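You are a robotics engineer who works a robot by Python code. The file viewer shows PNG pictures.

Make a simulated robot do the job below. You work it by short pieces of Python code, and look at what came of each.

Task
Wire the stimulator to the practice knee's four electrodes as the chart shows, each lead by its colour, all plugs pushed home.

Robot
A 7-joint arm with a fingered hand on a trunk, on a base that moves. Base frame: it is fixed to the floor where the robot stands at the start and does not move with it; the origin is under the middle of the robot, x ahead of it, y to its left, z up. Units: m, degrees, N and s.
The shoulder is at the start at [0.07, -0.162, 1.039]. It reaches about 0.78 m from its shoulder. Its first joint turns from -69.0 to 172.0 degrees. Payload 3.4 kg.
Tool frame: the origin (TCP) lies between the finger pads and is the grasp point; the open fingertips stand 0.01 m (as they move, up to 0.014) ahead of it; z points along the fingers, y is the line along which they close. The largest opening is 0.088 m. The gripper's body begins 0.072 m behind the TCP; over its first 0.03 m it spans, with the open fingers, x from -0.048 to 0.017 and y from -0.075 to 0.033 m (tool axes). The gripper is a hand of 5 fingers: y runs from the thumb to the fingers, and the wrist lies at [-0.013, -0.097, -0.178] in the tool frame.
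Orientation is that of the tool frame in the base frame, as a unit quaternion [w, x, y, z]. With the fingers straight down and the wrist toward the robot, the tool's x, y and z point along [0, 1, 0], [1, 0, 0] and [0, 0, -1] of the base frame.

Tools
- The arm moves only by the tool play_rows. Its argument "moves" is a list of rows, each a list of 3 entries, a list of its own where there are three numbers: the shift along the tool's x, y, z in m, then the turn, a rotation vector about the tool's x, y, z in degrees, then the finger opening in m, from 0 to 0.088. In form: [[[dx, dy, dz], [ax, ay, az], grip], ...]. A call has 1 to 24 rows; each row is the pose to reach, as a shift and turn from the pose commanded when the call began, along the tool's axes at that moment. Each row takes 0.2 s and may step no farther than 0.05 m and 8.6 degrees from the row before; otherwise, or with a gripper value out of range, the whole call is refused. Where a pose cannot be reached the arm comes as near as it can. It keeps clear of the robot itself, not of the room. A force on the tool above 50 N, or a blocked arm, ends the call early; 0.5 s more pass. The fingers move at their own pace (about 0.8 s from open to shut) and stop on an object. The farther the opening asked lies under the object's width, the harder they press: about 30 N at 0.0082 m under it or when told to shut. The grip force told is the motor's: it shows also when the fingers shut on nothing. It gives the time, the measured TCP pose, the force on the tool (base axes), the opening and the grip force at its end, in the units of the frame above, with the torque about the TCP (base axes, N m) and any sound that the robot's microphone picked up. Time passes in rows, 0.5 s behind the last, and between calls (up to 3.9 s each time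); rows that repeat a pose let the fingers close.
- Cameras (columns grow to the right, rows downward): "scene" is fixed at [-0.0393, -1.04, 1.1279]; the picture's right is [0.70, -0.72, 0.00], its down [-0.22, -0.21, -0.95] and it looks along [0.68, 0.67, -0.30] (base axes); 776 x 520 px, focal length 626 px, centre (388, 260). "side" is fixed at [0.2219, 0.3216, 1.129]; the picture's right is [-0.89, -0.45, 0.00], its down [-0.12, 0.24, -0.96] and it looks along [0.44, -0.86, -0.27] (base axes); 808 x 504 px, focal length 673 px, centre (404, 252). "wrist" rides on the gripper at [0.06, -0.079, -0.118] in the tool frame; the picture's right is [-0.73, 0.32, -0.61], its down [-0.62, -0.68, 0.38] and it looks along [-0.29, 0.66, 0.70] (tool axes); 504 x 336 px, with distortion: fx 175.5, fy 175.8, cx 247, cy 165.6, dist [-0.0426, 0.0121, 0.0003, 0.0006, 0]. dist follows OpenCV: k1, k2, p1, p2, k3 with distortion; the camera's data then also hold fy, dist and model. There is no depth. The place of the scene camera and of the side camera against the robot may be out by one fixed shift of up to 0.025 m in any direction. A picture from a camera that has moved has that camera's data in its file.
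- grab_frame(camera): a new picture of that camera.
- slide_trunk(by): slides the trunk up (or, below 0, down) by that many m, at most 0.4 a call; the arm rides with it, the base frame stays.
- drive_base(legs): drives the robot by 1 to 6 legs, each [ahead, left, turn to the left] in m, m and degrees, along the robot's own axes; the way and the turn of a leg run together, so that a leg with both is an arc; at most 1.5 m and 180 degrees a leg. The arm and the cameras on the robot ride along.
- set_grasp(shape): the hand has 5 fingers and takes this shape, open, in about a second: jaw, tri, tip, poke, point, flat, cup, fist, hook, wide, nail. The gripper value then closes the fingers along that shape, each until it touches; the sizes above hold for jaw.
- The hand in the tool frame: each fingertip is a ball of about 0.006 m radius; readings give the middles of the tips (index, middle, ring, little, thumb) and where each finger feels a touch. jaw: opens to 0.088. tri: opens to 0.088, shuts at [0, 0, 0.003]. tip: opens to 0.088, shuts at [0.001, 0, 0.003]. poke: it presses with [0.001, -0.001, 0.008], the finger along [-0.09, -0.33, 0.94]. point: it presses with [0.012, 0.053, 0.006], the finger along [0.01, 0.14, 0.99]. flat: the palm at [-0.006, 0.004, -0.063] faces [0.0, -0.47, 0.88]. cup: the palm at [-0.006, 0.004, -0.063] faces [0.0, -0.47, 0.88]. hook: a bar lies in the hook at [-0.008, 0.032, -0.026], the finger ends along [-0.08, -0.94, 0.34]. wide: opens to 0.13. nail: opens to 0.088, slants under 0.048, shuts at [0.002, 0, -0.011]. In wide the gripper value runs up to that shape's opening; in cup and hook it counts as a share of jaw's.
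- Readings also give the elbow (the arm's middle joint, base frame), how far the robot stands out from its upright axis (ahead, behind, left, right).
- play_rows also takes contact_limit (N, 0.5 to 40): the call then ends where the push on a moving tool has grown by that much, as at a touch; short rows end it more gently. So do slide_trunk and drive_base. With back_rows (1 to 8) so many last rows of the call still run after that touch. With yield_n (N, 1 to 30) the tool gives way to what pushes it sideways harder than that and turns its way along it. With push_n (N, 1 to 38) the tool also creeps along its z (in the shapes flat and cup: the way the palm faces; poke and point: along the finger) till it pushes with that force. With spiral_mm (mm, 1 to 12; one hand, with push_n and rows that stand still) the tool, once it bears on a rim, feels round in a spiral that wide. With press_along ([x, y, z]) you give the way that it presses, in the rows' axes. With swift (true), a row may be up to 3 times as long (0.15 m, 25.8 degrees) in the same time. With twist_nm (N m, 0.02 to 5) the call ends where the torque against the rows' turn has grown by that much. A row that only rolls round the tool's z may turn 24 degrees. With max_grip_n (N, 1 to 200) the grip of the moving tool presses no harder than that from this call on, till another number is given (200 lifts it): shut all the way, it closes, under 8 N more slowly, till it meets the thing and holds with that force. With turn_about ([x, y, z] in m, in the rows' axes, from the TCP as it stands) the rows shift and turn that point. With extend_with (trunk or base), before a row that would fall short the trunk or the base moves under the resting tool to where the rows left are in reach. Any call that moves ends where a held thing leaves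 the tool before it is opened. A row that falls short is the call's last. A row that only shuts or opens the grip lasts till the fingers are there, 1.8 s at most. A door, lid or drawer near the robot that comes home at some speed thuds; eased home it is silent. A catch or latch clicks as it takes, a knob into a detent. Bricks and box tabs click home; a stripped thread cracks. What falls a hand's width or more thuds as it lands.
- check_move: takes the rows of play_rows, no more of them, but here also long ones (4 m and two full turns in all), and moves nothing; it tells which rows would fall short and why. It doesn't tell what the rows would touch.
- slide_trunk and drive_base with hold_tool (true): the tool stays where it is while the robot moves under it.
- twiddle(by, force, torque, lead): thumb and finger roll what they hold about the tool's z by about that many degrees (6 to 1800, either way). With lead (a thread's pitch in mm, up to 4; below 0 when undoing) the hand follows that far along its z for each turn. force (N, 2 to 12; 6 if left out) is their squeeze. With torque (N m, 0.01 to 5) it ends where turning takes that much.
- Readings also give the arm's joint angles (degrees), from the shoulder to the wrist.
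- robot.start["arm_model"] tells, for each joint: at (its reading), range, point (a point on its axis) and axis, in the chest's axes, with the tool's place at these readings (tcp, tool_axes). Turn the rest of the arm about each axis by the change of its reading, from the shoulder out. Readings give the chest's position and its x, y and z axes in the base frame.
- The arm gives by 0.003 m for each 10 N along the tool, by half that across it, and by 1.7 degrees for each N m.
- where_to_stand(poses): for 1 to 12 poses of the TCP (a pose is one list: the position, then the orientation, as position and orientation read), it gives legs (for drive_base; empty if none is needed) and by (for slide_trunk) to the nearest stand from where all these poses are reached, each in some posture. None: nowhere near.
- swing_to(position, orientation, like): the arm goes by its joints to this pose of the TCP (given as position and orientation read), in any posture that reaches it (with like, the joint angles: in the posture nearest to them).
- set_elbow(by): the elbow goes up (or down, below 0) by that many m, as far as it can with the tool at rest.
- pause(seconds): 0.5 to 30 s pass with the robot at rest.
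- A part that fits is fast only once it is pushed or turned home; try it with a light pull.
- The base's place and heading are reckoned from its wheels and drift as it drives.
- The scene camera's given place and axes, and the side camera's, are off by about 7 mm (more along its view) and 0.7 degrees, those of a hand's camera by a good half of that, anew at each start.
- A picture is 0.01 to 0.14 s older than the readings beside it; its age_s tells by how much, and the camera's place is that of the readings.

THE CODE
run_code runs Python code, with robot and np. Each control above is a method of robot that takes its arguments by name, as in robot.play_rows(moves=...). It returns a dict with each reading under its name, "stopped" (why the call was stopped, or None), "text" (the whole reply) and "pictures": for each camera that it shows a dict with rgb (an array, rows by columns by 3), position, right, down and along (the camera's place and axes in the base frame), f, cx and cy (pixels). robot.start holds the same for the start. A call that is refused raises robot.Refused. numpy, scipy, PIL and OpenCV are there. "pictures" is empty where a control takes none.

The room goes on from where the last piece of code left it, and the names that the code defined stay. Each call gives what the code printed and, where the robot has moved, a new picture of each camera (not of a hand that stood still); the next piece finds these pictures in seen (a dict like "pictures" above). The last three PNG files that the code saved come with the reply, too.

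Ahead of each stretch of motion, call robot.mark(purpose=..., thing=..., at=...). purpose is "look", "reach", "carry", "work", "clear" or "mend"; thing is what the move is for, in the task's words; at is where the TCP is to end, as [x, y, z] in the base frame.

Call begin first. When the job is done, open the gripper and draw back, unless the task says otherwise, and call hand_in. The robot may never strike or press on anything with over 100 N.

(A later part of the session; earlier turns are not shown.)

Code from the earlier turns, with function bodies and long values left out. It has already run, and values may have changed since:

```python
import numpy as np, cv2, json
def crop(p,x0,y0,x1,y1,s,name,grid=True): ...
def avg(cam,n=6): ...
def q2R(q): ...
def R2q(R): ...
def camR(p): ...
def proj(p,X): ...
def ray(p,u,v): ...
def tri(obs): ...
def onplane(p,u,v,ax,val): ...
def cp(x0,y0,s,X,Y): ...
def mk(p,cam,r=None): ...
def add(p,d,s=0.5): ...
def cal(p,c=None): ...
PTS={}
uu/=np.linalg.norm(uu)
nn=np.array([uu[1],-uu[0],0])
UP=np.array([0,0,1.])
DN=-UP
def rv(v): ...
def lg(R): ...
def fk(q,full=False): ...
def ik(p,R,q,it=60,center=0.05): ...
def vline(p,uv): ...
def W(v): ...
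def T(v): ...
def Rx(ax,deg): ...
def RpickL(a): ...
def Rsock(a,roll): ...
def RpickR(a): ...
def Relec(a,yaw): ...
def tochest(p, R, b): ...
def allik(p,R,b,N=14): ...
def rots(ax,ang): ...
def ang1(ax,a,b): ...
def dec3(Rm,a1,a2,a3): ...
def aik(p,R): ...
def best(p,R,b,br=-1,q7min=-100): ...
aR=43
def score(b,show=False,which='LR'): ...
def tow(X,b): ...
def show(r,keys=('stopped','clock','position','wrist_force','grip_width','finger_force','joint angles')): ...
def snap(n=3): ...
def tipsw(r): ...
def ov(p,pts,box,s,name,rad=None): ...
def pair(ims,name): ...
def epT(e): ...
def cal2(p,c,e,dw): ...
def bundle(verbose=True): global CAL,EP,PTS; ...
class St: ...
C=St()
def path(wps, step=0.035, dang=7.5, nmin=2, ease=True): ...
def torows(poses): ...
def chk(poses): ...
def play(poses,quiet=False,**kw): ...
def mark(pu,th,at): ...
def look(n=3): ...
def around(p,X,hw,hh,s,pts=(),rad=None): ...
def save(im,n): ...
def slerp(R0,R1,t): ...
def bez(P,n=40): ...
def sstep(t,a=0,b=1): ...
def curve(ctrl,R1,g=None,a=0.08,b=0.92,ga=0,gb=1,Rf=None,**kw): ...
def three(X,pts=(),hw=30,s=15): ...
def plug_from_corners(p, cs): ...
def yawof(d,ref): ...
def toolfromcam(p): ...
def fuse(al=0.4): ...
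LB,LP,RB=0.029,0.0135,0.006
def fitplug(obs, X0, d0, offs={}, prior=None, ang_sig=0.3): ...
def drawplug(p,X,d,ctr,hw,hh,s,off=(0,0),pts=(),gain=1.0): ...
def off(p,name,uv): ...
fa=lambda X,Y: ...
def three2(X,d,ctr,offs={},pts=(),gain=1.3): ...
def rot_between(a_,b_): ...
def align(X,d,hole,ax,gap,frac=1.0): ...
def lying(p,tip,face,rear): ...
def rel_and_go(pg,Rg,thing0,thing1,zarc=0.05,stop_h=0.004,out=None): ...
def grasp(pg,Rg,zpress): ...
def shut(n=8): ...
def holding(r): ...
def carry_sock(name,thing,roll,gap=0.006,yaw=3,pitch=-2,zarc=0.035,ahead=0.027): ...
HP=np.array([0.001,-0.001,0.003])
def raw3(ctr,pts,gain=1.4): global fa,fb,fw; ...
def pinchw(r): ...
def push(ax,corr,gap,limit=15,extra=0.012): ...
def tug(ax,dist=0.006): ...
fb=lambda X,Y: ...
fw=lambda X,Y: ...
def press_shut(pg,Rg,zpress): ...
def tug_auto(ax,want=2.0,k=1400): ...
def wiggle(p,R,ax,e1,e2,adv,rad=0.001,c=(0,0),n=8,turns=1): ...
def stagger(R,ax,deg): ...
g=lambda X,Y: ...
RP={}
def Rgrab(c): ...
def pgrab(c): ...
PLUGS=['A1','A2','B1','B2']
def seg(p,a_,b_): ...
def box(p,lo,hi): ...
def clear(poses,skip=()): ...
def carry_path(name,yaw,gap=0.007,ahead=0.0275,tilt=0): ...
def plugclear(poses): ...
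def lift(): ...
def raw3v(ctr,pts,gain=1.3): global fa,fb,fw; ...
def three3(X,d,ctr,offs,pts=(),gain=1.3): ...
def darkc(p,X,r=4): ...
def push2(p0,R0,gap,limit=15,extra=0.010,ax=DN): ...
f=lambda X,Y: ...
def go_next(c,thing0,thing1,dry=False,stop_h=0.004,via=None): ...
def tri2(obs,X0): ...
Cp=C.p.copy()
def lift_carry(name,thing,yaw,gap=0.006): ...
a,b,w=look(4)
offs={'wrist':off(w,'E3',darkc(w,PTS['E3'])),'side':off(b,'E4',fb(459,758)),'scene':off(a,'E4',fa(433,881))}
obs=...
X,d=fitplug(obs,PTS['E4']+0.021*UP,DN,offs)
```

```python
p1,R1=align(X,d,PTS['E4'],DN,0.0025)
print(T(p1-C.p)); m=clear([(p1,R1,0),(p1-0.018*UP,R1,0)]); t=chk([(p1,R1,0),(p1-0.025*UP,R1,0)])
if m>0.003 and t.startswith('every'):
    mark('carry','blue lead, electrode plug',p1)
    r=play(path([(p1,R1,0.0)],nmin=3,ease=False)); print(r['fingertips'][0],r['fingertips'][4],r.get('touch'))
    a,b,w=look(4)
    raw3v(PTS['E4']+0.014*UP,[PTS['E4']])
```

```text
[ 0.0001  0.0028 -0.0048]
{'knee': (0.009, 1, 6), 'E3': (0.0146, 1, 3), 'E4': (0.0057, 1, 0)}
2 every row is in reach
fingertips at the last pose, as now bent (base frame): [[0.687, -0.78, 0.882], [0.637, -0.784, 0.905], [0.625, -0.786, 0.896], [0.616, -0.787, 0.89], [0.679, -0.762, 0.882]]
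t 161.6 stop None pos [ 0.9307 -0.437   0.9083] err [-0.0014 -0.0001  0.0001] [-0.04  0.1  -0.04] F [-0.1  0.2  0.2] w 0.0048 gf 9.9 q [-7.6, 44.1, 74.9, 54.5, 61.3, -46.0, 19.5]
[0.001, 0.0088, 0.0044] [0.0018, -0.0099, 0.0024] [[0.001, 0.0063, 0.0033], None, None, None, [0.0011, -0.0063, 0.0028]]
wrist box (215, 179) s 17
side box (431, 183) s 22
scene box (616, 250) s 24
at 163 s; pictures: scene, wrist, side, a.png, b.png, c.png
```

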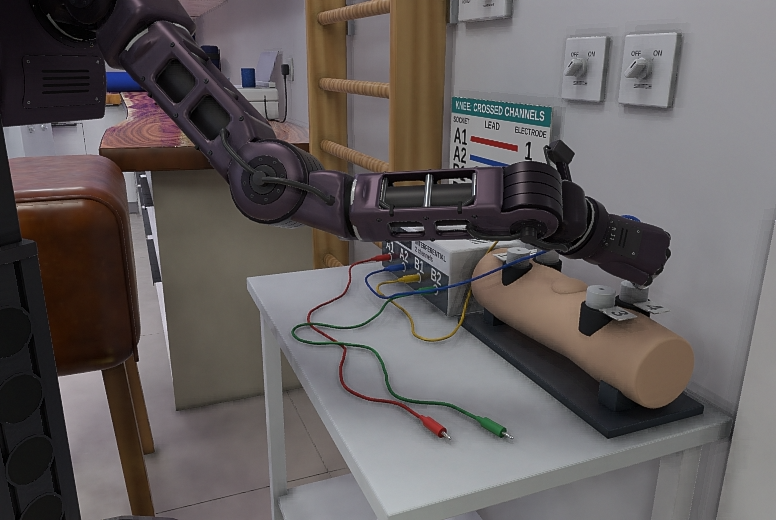

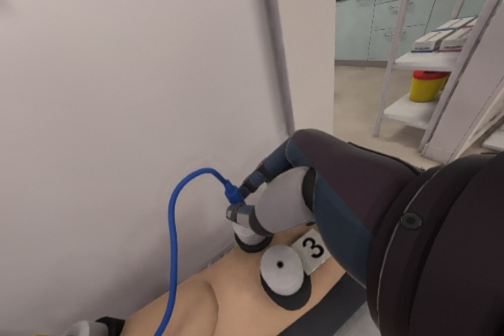

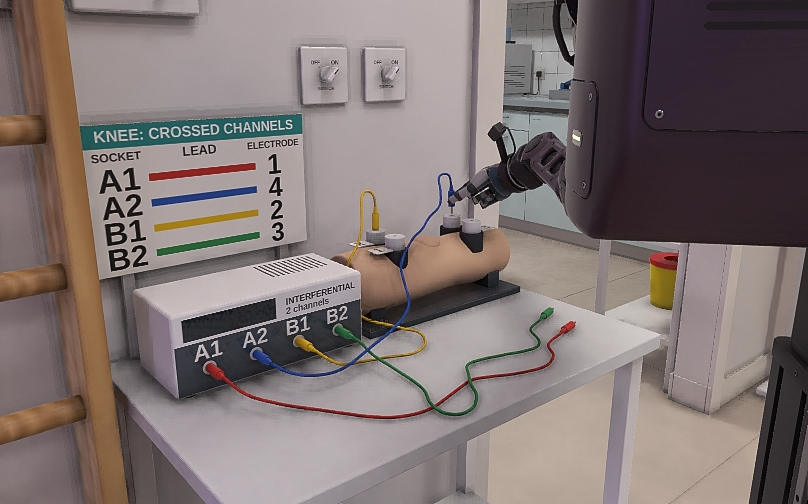

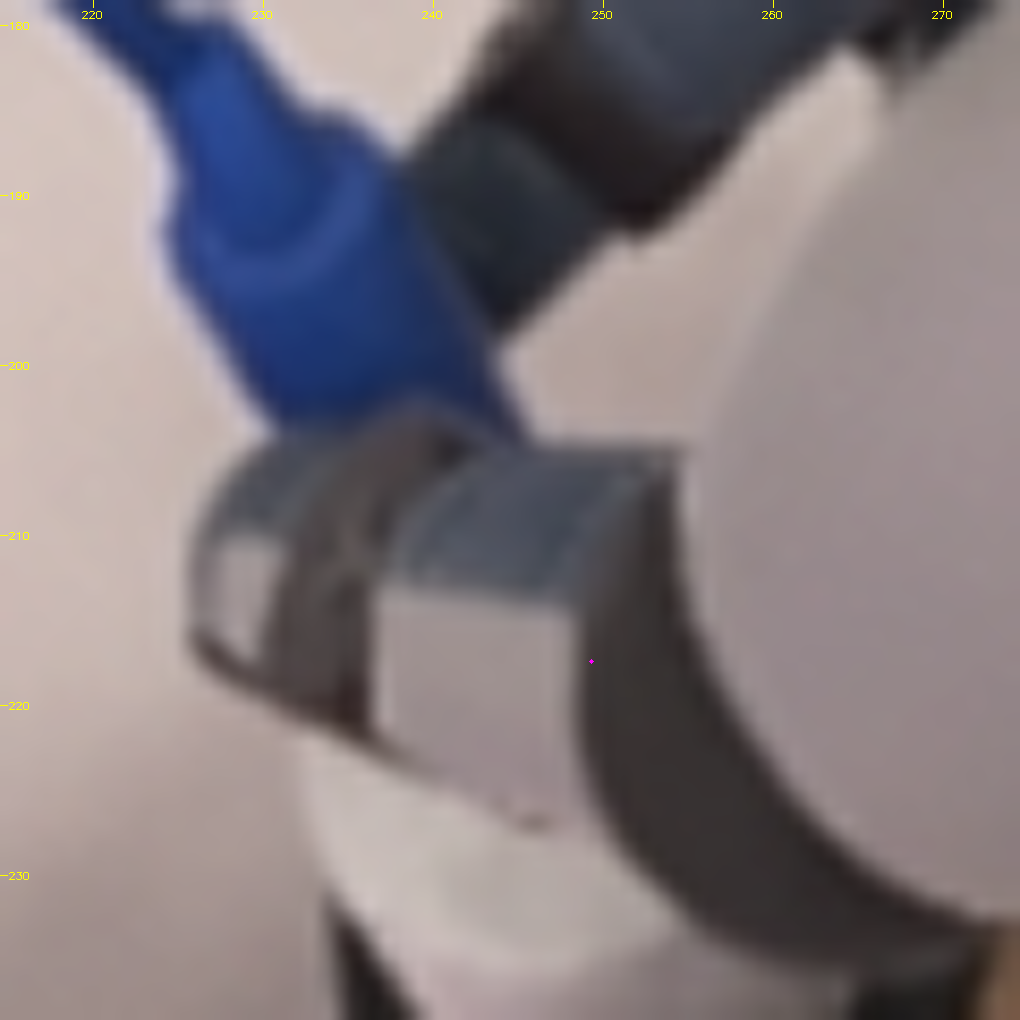

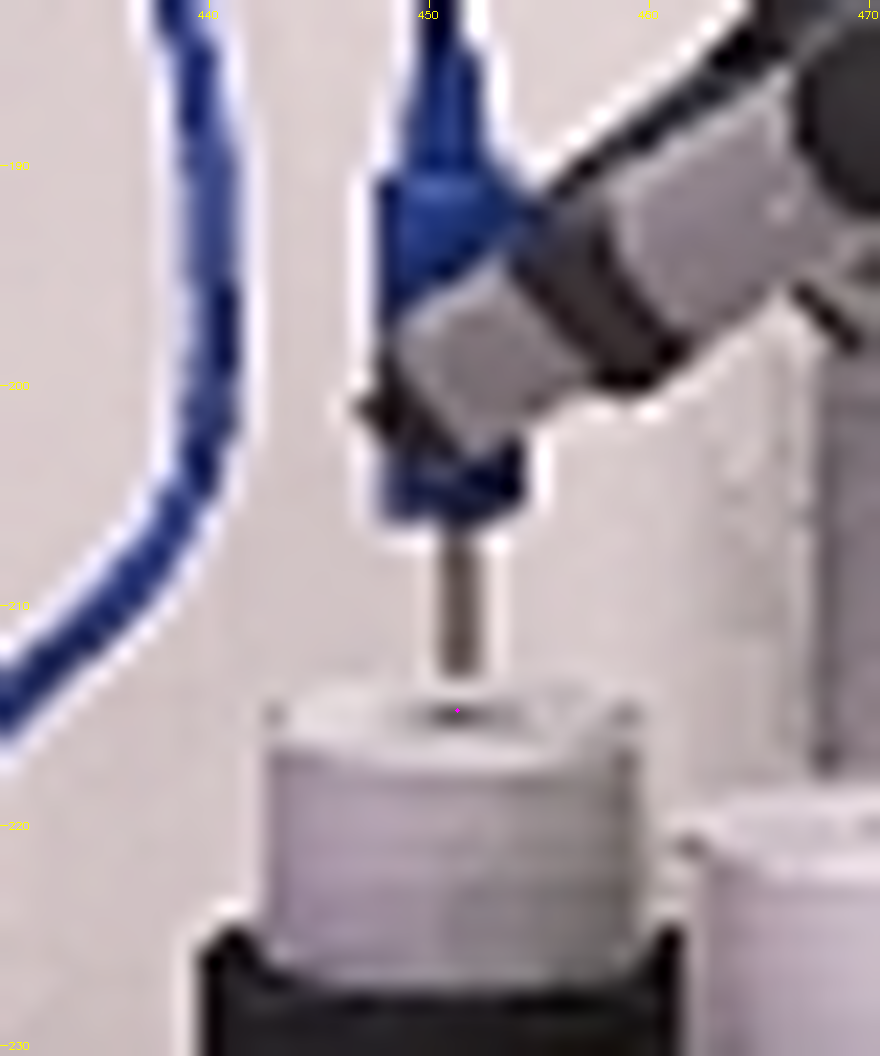

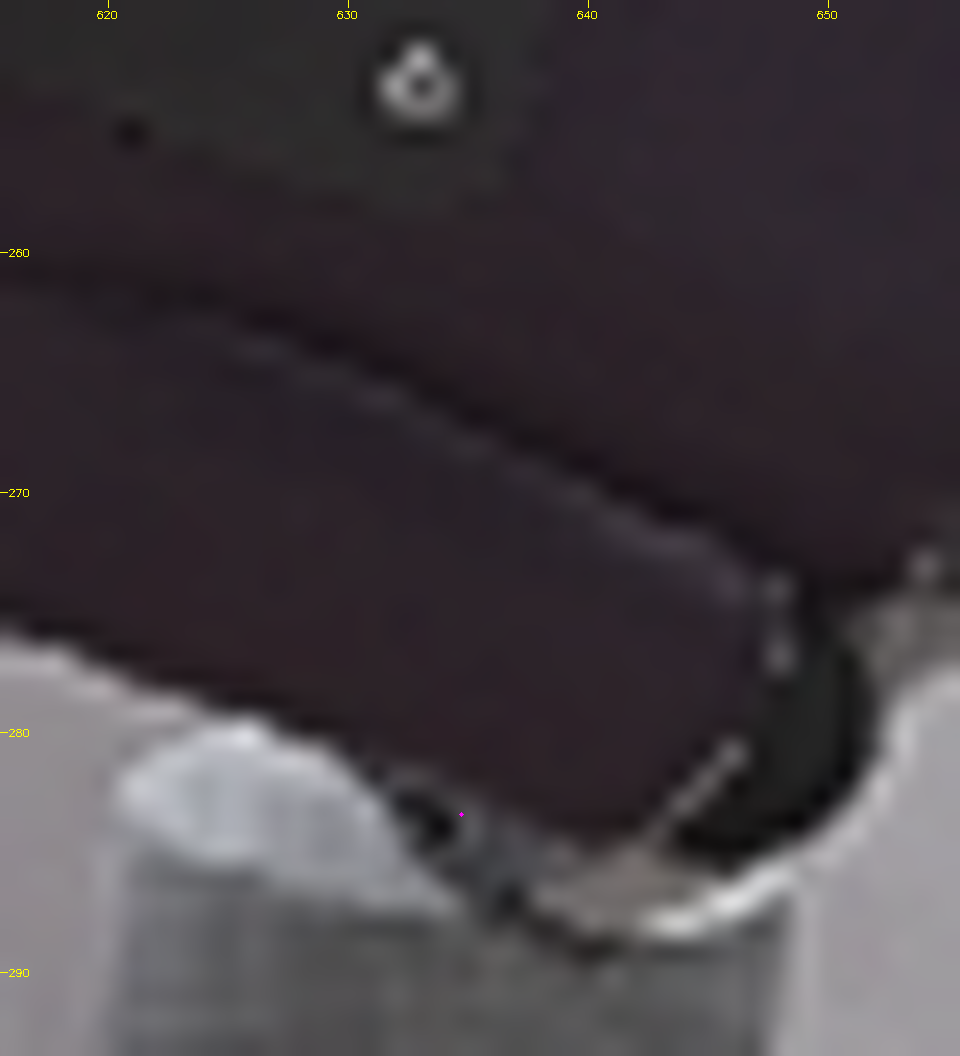

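```python
offs['wrist']=off(w,'E3',darkc(w,PTS['E3'])); print(offs)
obs=[(b,LP,fb(461,680),0.3),(b,0,fb(455,512),0.4),(b,'line',fb(444,100),0.4),(b,'edge',fb(377,250),0.4),
     (w,-LB,fw(272,205),0.6),(w,'edge',fw(187,295),0.5),(w,'edge',fw(272,425),0.5),(w,'edge',fw(425,225),0.5),(w,'edge',fw(528,432),0.5)]
X,d=fitplug(obs,PTS['E4']+0.016*UP,DN,offs,ang_sig=0.08)
print('tip-hole',T(X+LP*d-PTS['E4']),'d',T(d),np.degrees(np.arccos(-d[2])),'pinch-face',T(pinchw(C.r)-X))
print('tool frame', C.R.T@(X-C.p), C.R.T@d)
th=np.linspace(0,2*np.pi,40)
rim=[PTS[k]+0.0135*(np.cos(t)*nn+np.sin(t)*uu) for t in th for k in('E3','E4')]
save(drawplug(w,X,d,PTS['E4']+0.5*(PTS['E3']-PTS['E4'])+0.015*UP,56,58,9,offs['wrist'],rim+[PTS['E3'],PTS['E4']],1.3),'a.png')
save(drawplug(b,X,d,PTS['E4']+0.02*UP,20,26,20,offs['side'],(),1.3),'b.png')
```

```text
{'wrist': array([-1.8831,  3.1052]), 'side': array([0.0902, 0.1904]), 'scene': array([-0.1543, -0.2109])}
res [-0.2 -0.1  0.1  0.5  0.4 -0.   0.1 -0.4 -0.4 -0.8 -0.1 -0.7] sig [0.0006 0.0008 0.0005 0.0306 0.0213]
tip-hole [ 0.0003 -0.0003  0.0028] d [-0.0373 -0.0216 -0.9991] 2.4714558803823232 pinch-face [-0.0016  0.0021  0.013 ]
tool frame [-0.0105  0.0021  0.0091] [-0.8586  0.0147  0.5124]
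wrist box (204, 170) s 9
side box (431, 178) s 20
at 163 s; pictures: a.png, b.png
```

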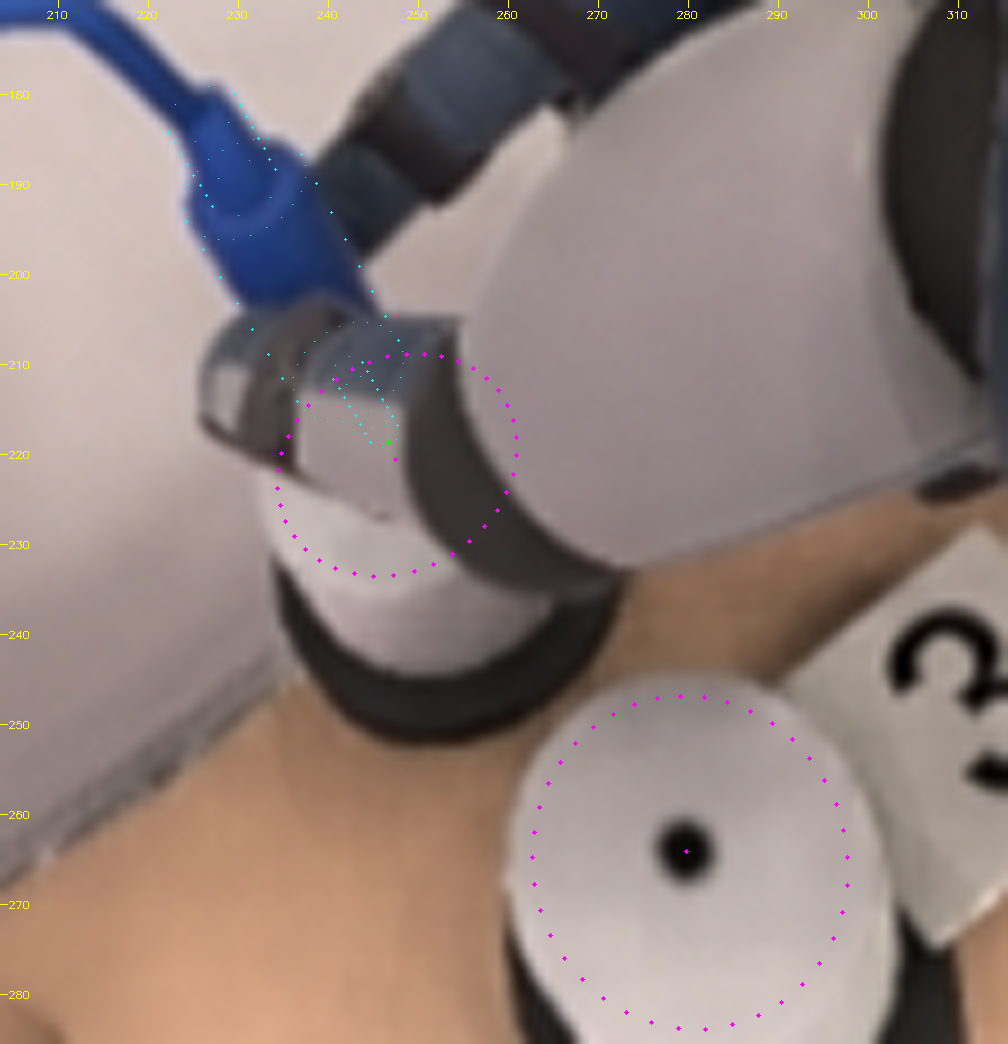

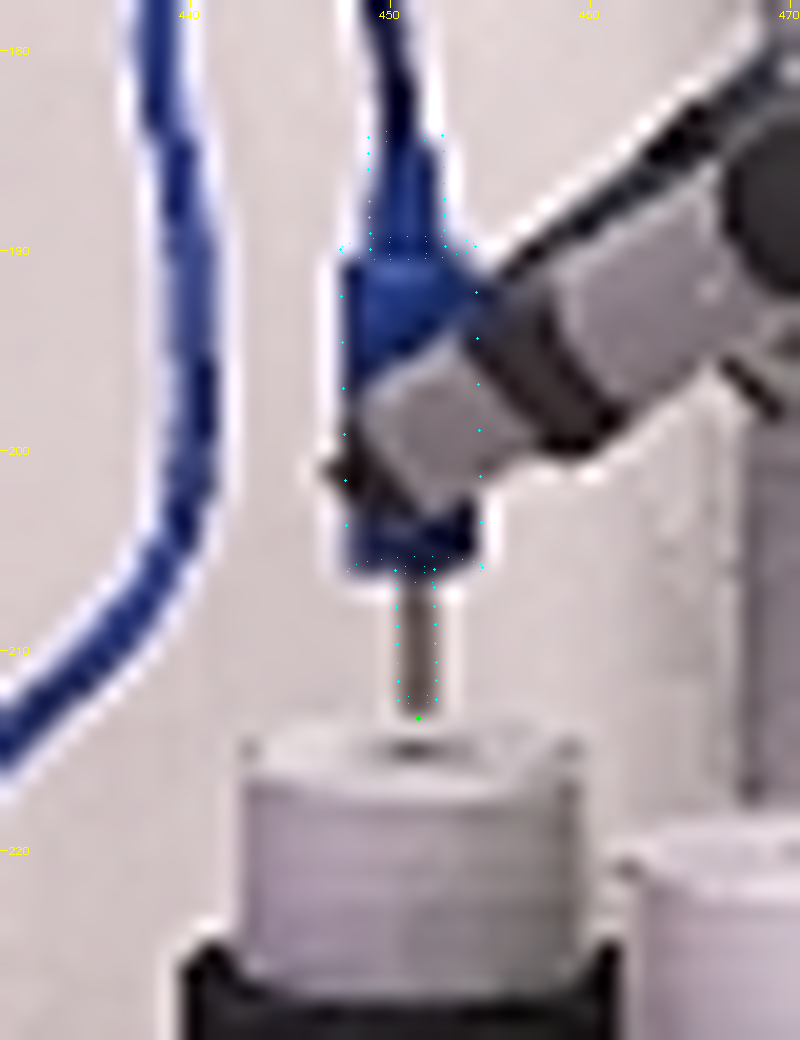

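```python
def push3(X,d,hole,frac=0.5,limit=15,extra=0.010,lead=0.0275):
    tip=X+LP*d; gap=(tip-hole)@UP
    p0,R0=align(X,d,hole,DN,gap,frac=frac)
    lat=(1-frac)*lead*(d-(d@UP)*UP)   # brings the pinch over the hole
    ss=[0.0003]+list(np.arange(gap+0.001,gap+LP+extra,0.0022))
    rows=[(p0+s*DN+lat*np.clip((s-gap-0.001)/0.005,0,1),R0,0.0) for s in ss]
    r=play(rows,contact_limit=limit)
    if not r['stopped']: C.p,C.R=rows[-1][0],R0.copy()
    print('heard',r.get('heard'),'travel',(np.array(r['position'])-p0)@DN,'expected',gap+LP,r['fingertips'][0],r['fingertips'][4],r.get('touch')); return r
mark('work','blue lead, electrode plug',C.p+0.0163*DN)
r=push3(X,d,PTS['E4'],frac=0.4)
a,b,w=look(4)
raw3v(PTS['E4']+0.014*UP,[PTS['E4']])
```

```text
t 165.6 stop None pos [ 0.9308 -0.4379  0.8881] err [-0.     -0.0007  0.0057] [-0.   -0.58 -0.12] F [-1.3 -0.2  9.5] w 0.0031 gf 23.9 q [-5.4, 44.1, 75.7, 48.5, 65.9, -43.6, 11.1]
heard snap travel 0.0201124405482761 expected 0.016283255312831077 [0.0006, 0.0083, 0.004] [0.0022, -0.0096, 0.0022] [[0.0003, 0.0065, 0.0042], None, None, None, [0.0012, -0.0059, 0.0026]]
wrist box (209, 168) s 17
side box (431, 183) s 22
scene box (616, 250) s 24
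at 166 s; pictures: scene, wrist, side, a.png, b.png, c.png
```

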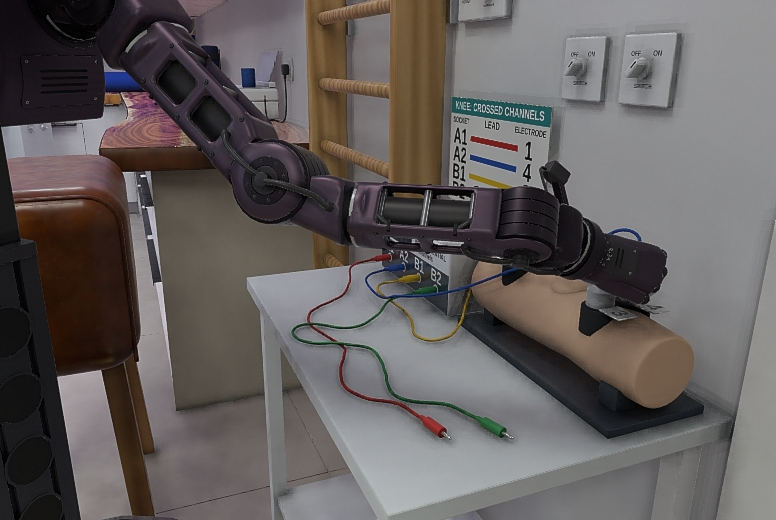

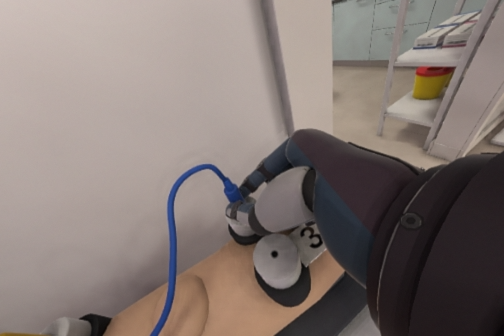

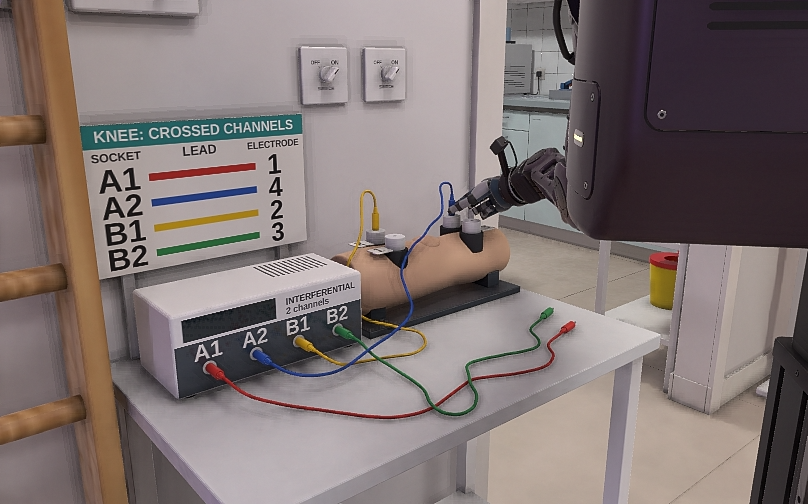

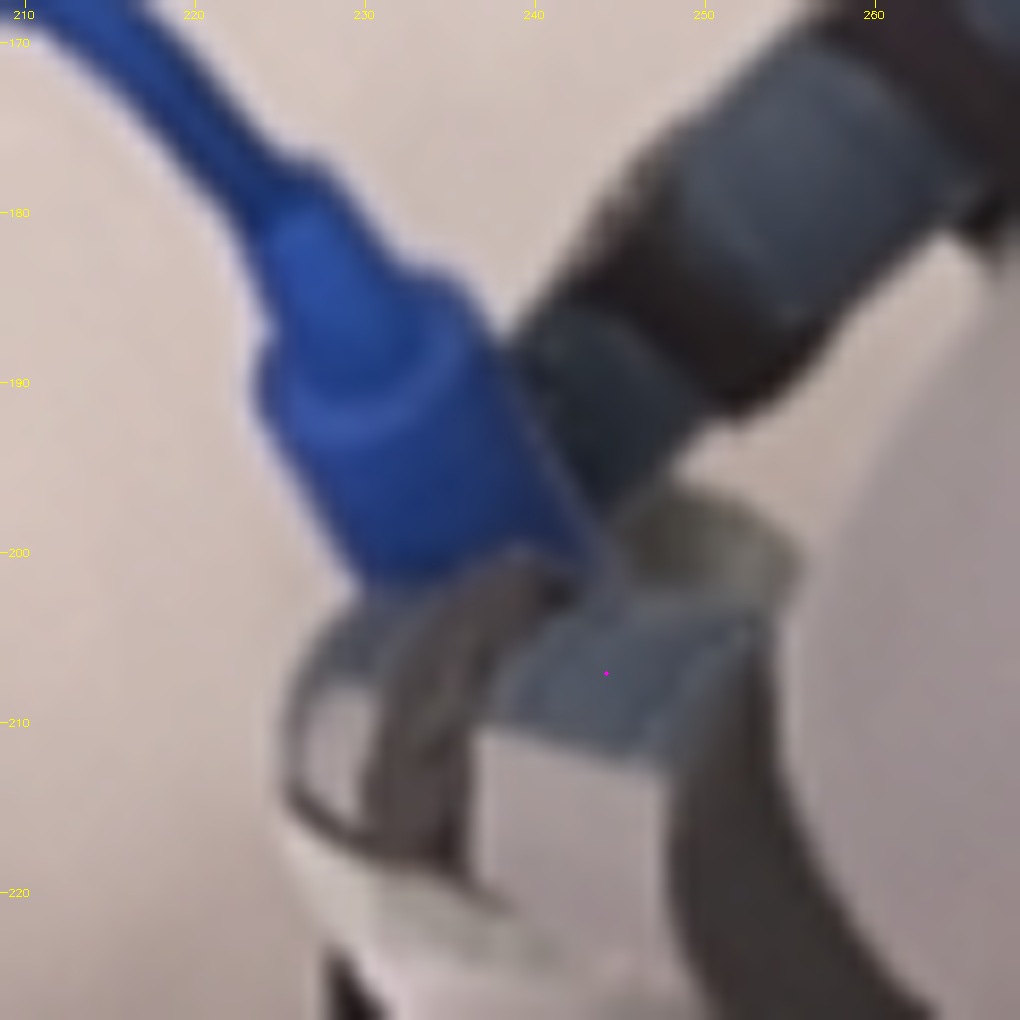

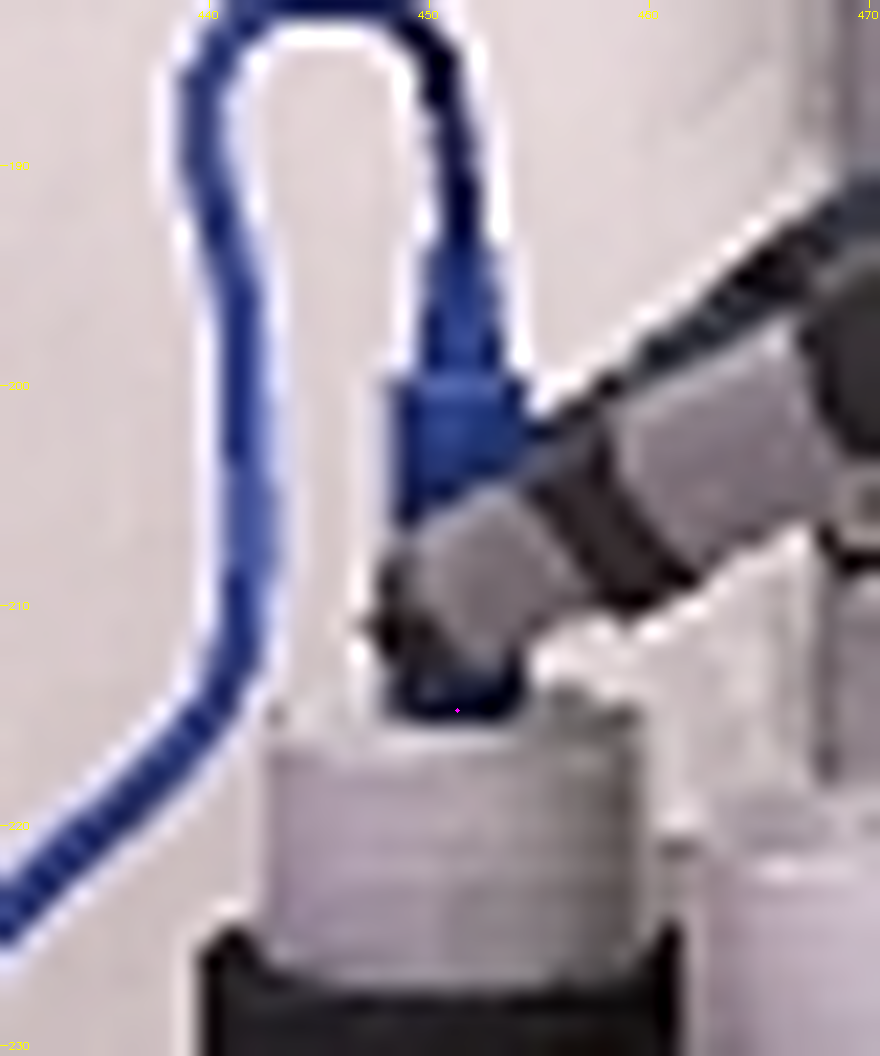

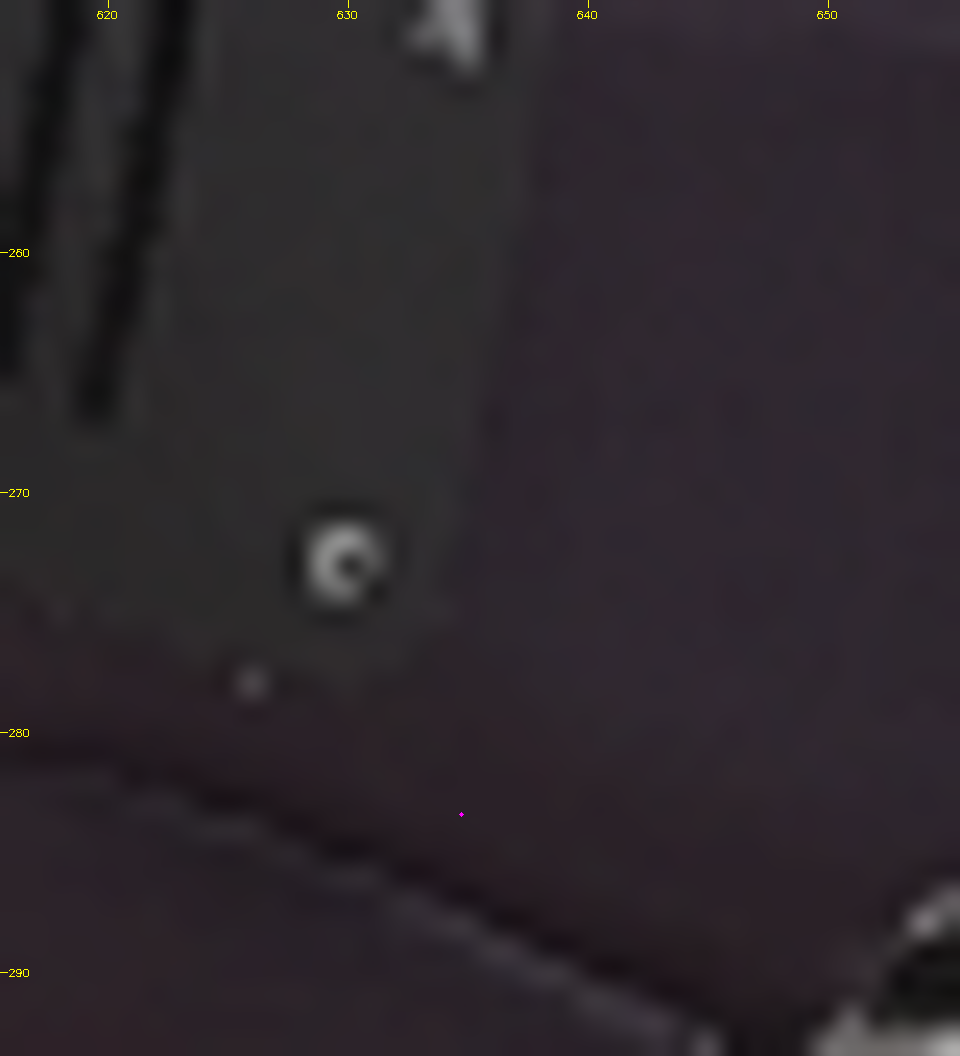

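```python
mark('work','blue lead, electrode plug',C.p+0.01*UP)
r=tug(DN,0.0100)
a,b,w=look(3)
save(drawplug(b,None,None,PTS['E4']+0.014*UP,20,24,22,pts=[PTS['E4']],gain=1.3),'b.png')
crop(a,400,400,530,460,9,'c.png');
```

```text
t 166.9 stop None pos [ 0.9325 -0.4369  0.8918] err [ 0.0016  0.0003 -0.0006] [-0.   -0.1  -0.11] F [-0.1  0.8 -4.4] w 0.0033 gf 23.7 q [-6.2, 43.6, 75.4, 50.9, 64.4, -44.4, 14.0]
pull 4.4 moved -0.009370814764555035 None
side box (431, 183) s 22
at 167 s; pictures: scene, wrist, side, b.png, c.png
```

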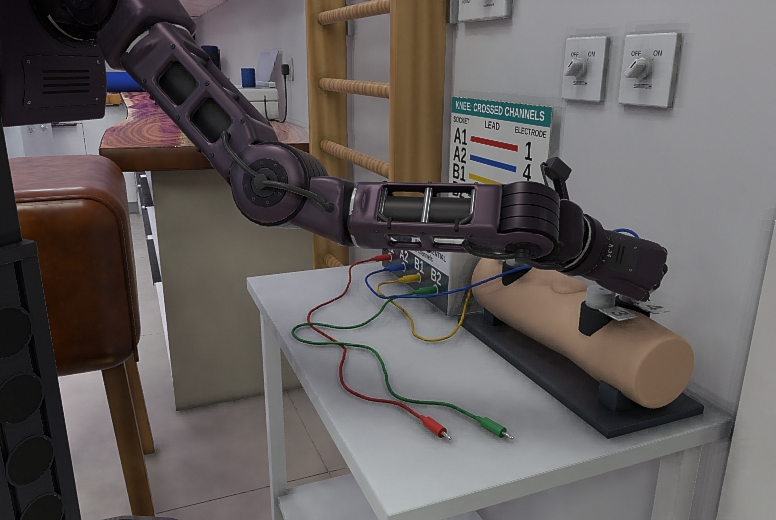

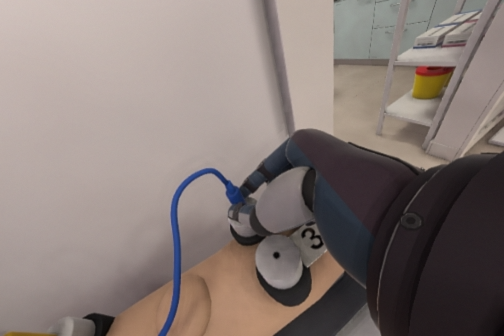

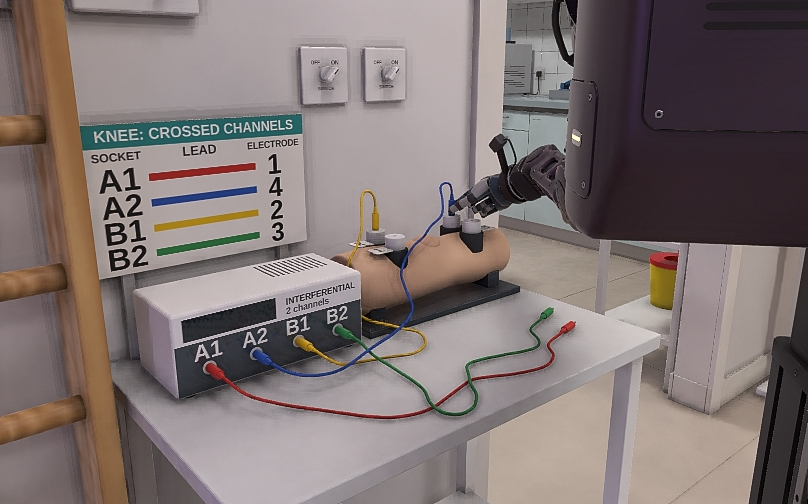

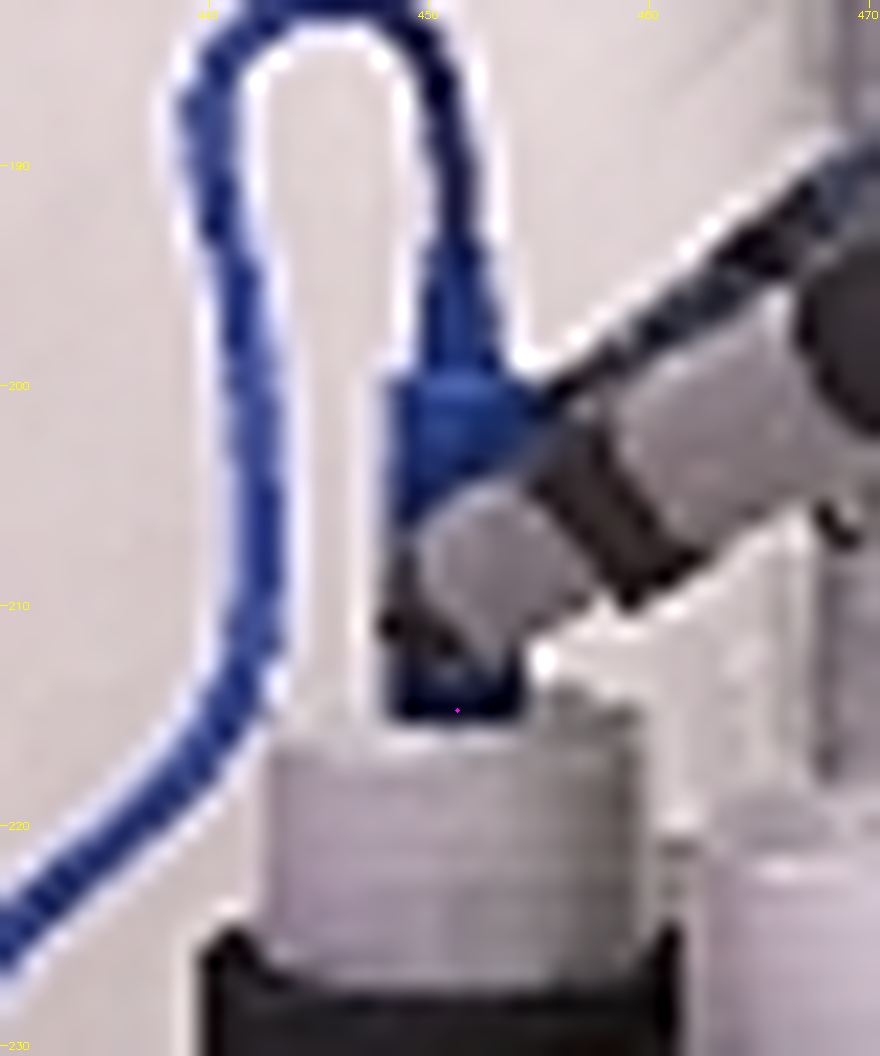

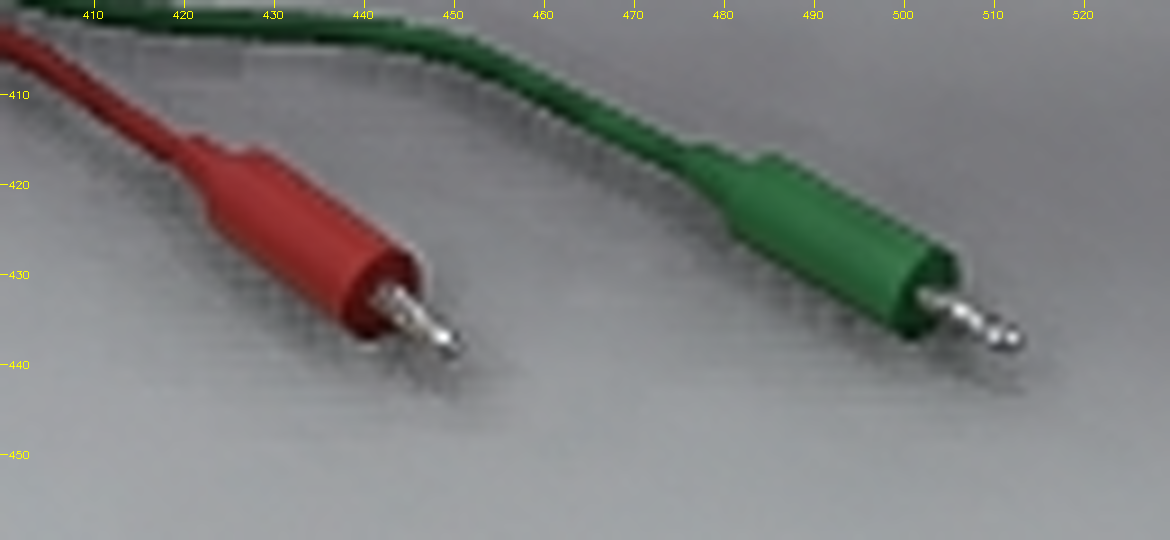

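```python
PLUGS.append('E4')
f=lambda X,Y:cp(400,400,9,X,Y)
print('r');RP['r']=lying(a,f(457,350),f(381,293),f(240,184))
print('g');RP['g']=lying(a,f(1022,341),f(925,293),f(752,190))
for c in 'rg': print(c,yawof(RP[c][1],-uu))
RP['g']=(RP['g'][0]+0.001*nn,RP['g'][1])
go_next('g','','',dry=True,via=W([0.76,-0.49,0.97]))
print(); go_next('g','','',dry=True)
```

```text
r
centre [ 0.6706 -0.4378  0.7457] dir [ 0.19   -0.9818  0.    ] len 0.028557432536286387 0.014354498021898364
g
centre [ 0.7306 -0.4623  0.7457] dir [ 0.3027 -0.9531  0.    ] len 0.0286202666278518 0.014020149211643027
r 10.955341698220723
g 17.618348555690986
{'table': (0.0048, 20, 1), 'knee': (0.0231, 0, 6), 'E3': (0.0192, 0, 1), 'E4': (0.0214, 0, 0), 'pE4': (0.0147, 0, 0)}
22 every row is in reach
[ 0.926 -0.442  0.897] [ 0.917 -0.449  0.904] [ 0.904 -0.459  0.914] [ 0.882 -0.47   0.926] [ 0.867 -0.475  0.932] [ 0.851 -0.479  0.936] [ 0.836 -0.481  0.938] [ 0.821 -0.482  0.938] [ 0.807 -0.482  0.936] [ 0.795 -0.481  0.931] [ 0.783 -0.479  0.924] [ 0.773 -0.477  0.916] [ 0.763 -0.475  0.905] [ 0.756 -0.473  0.893] [ 0.749 -0.471  0.879] [ 0.744 -0.468  0.864] [ 0.74  -0.466  0.848] [ 0.737 -0.465  0.832] [ 0.734 -0.463  0.816] [ 0.732 -0.462  0.788] [ 0.731 -0.461  0.764] [ 0.731 -0.461  0.754] 
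{'table': (0.0048, 19, 1), 'knee': (0.0231, 0, 6), 'E3': (0.0192, 0, 1), 'E4': (0.0214, 0, 0), 'pE4': (0.0147, 0, 0)}
21 every row is in reach
[ 0.926 -0.442  0.897] [ 0.917 -0.449  0.904] [ 0.903 -0.459  0.913] [ 0.885 -0.466  0.919] [ 0.871 -0.47   0.92 ] [ 0.856 -0.472  0.92 ] [ 0.842 -0.474  0.917] [ 0.828 -0.474  0.913] [ 0.814 -0.474  0.907] [ 0.801 -0.473  0.899] [ 0.789 -0.472  0.89 ] [ 0.778 -0.47   0.88 ] [ 0.768 -0.469  0.869] [ 0.759 -0.467  0.857] [ 0.752 -0.466  0.844] [ 0.746 -0.465  0.831] [ 0.741 -0.464  0.819] [ 0.737 -0.463  0.806] [ 0.734 -0.462  0.789] [ 0.731 -0.461  0.764] [ 0.731 -0.461  0.754]
at 167 s; pictures: scene, wrist, side
```

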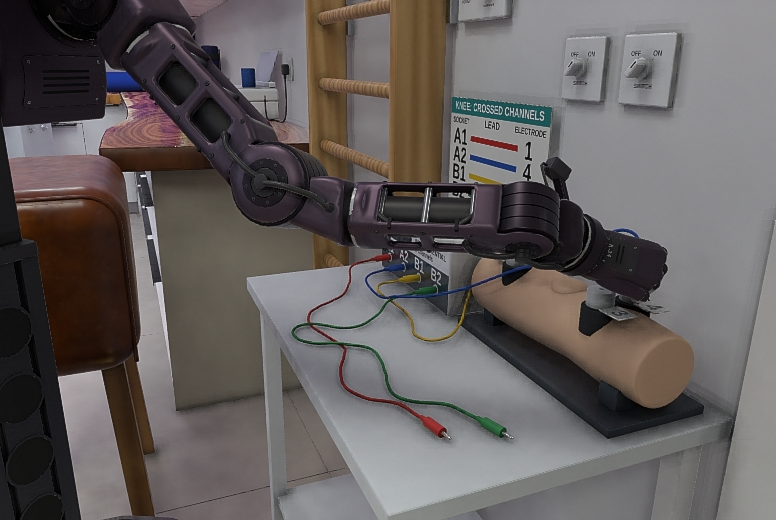

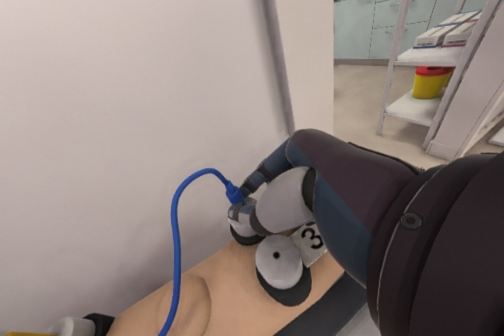

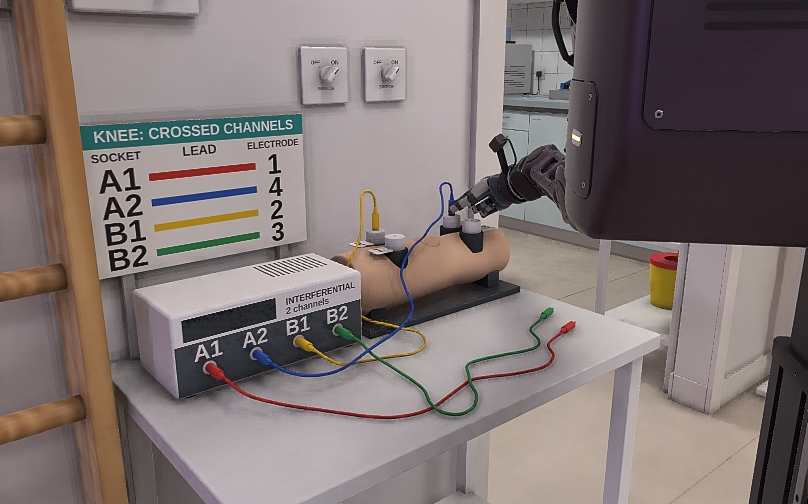

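```python
r=go_next('g','blue lead, electrode plug','green lead, electrode plug',via=W([0.77,-0.48,0.93]),stop_h=0.005)
print(r['fingertips'][0],r['fingertips'][4],r.get('touch'),r.get('heard'))
a,b,w=look(3)
tw=tipsw(r); print([T(t) for t in tw])
raw3v(RP['g'][0],[RP['g'][0],tw[0],tw[4]],gain=1.2); crop(a,460,395,530,450,15,'c.png');
```

```text
{'table': (0.0058, 20, 1), 'knee': (0.0231, 0, 6), 'E3': (0.0192, 0, 1), 'E4': (0.0214, 0, 0), 'pE4': (0.0147, 0, 0)}
22 every row is in reach
t 173.1 stop None pos [ 0.7301 -0.461   0.7561] err [-0.0012  0.0003  0.0011] [ 0.22 -0.17 -0.05] F [ 0.9  0.  -0.6] w 0.0311 gf 0.0 q [-36.3, 18.0, 55.8, 86.9, 19.4, -28.0, -32.1]
[-0.0002, 0.0203, 0.0039] [0.0001, -0.0233, 0.0026] None None
[array([ 0.7503, -0.4576,  0.7535]), array([ 0.7209, -0.4404,  0.79  ]), array([ 0.7195, -0.4469,  0.8038]), array([ 0.7195, -0.4506,  0.8154]), array([ 0.7084, -0.4697,  0.754 ])]
wrist box (201, 170) s 17
side box (526, 288) s 22
scene box (473, 404) s 24
at 173 s; pictures: scene, wrist, side, a.png, b.png, c.png
```

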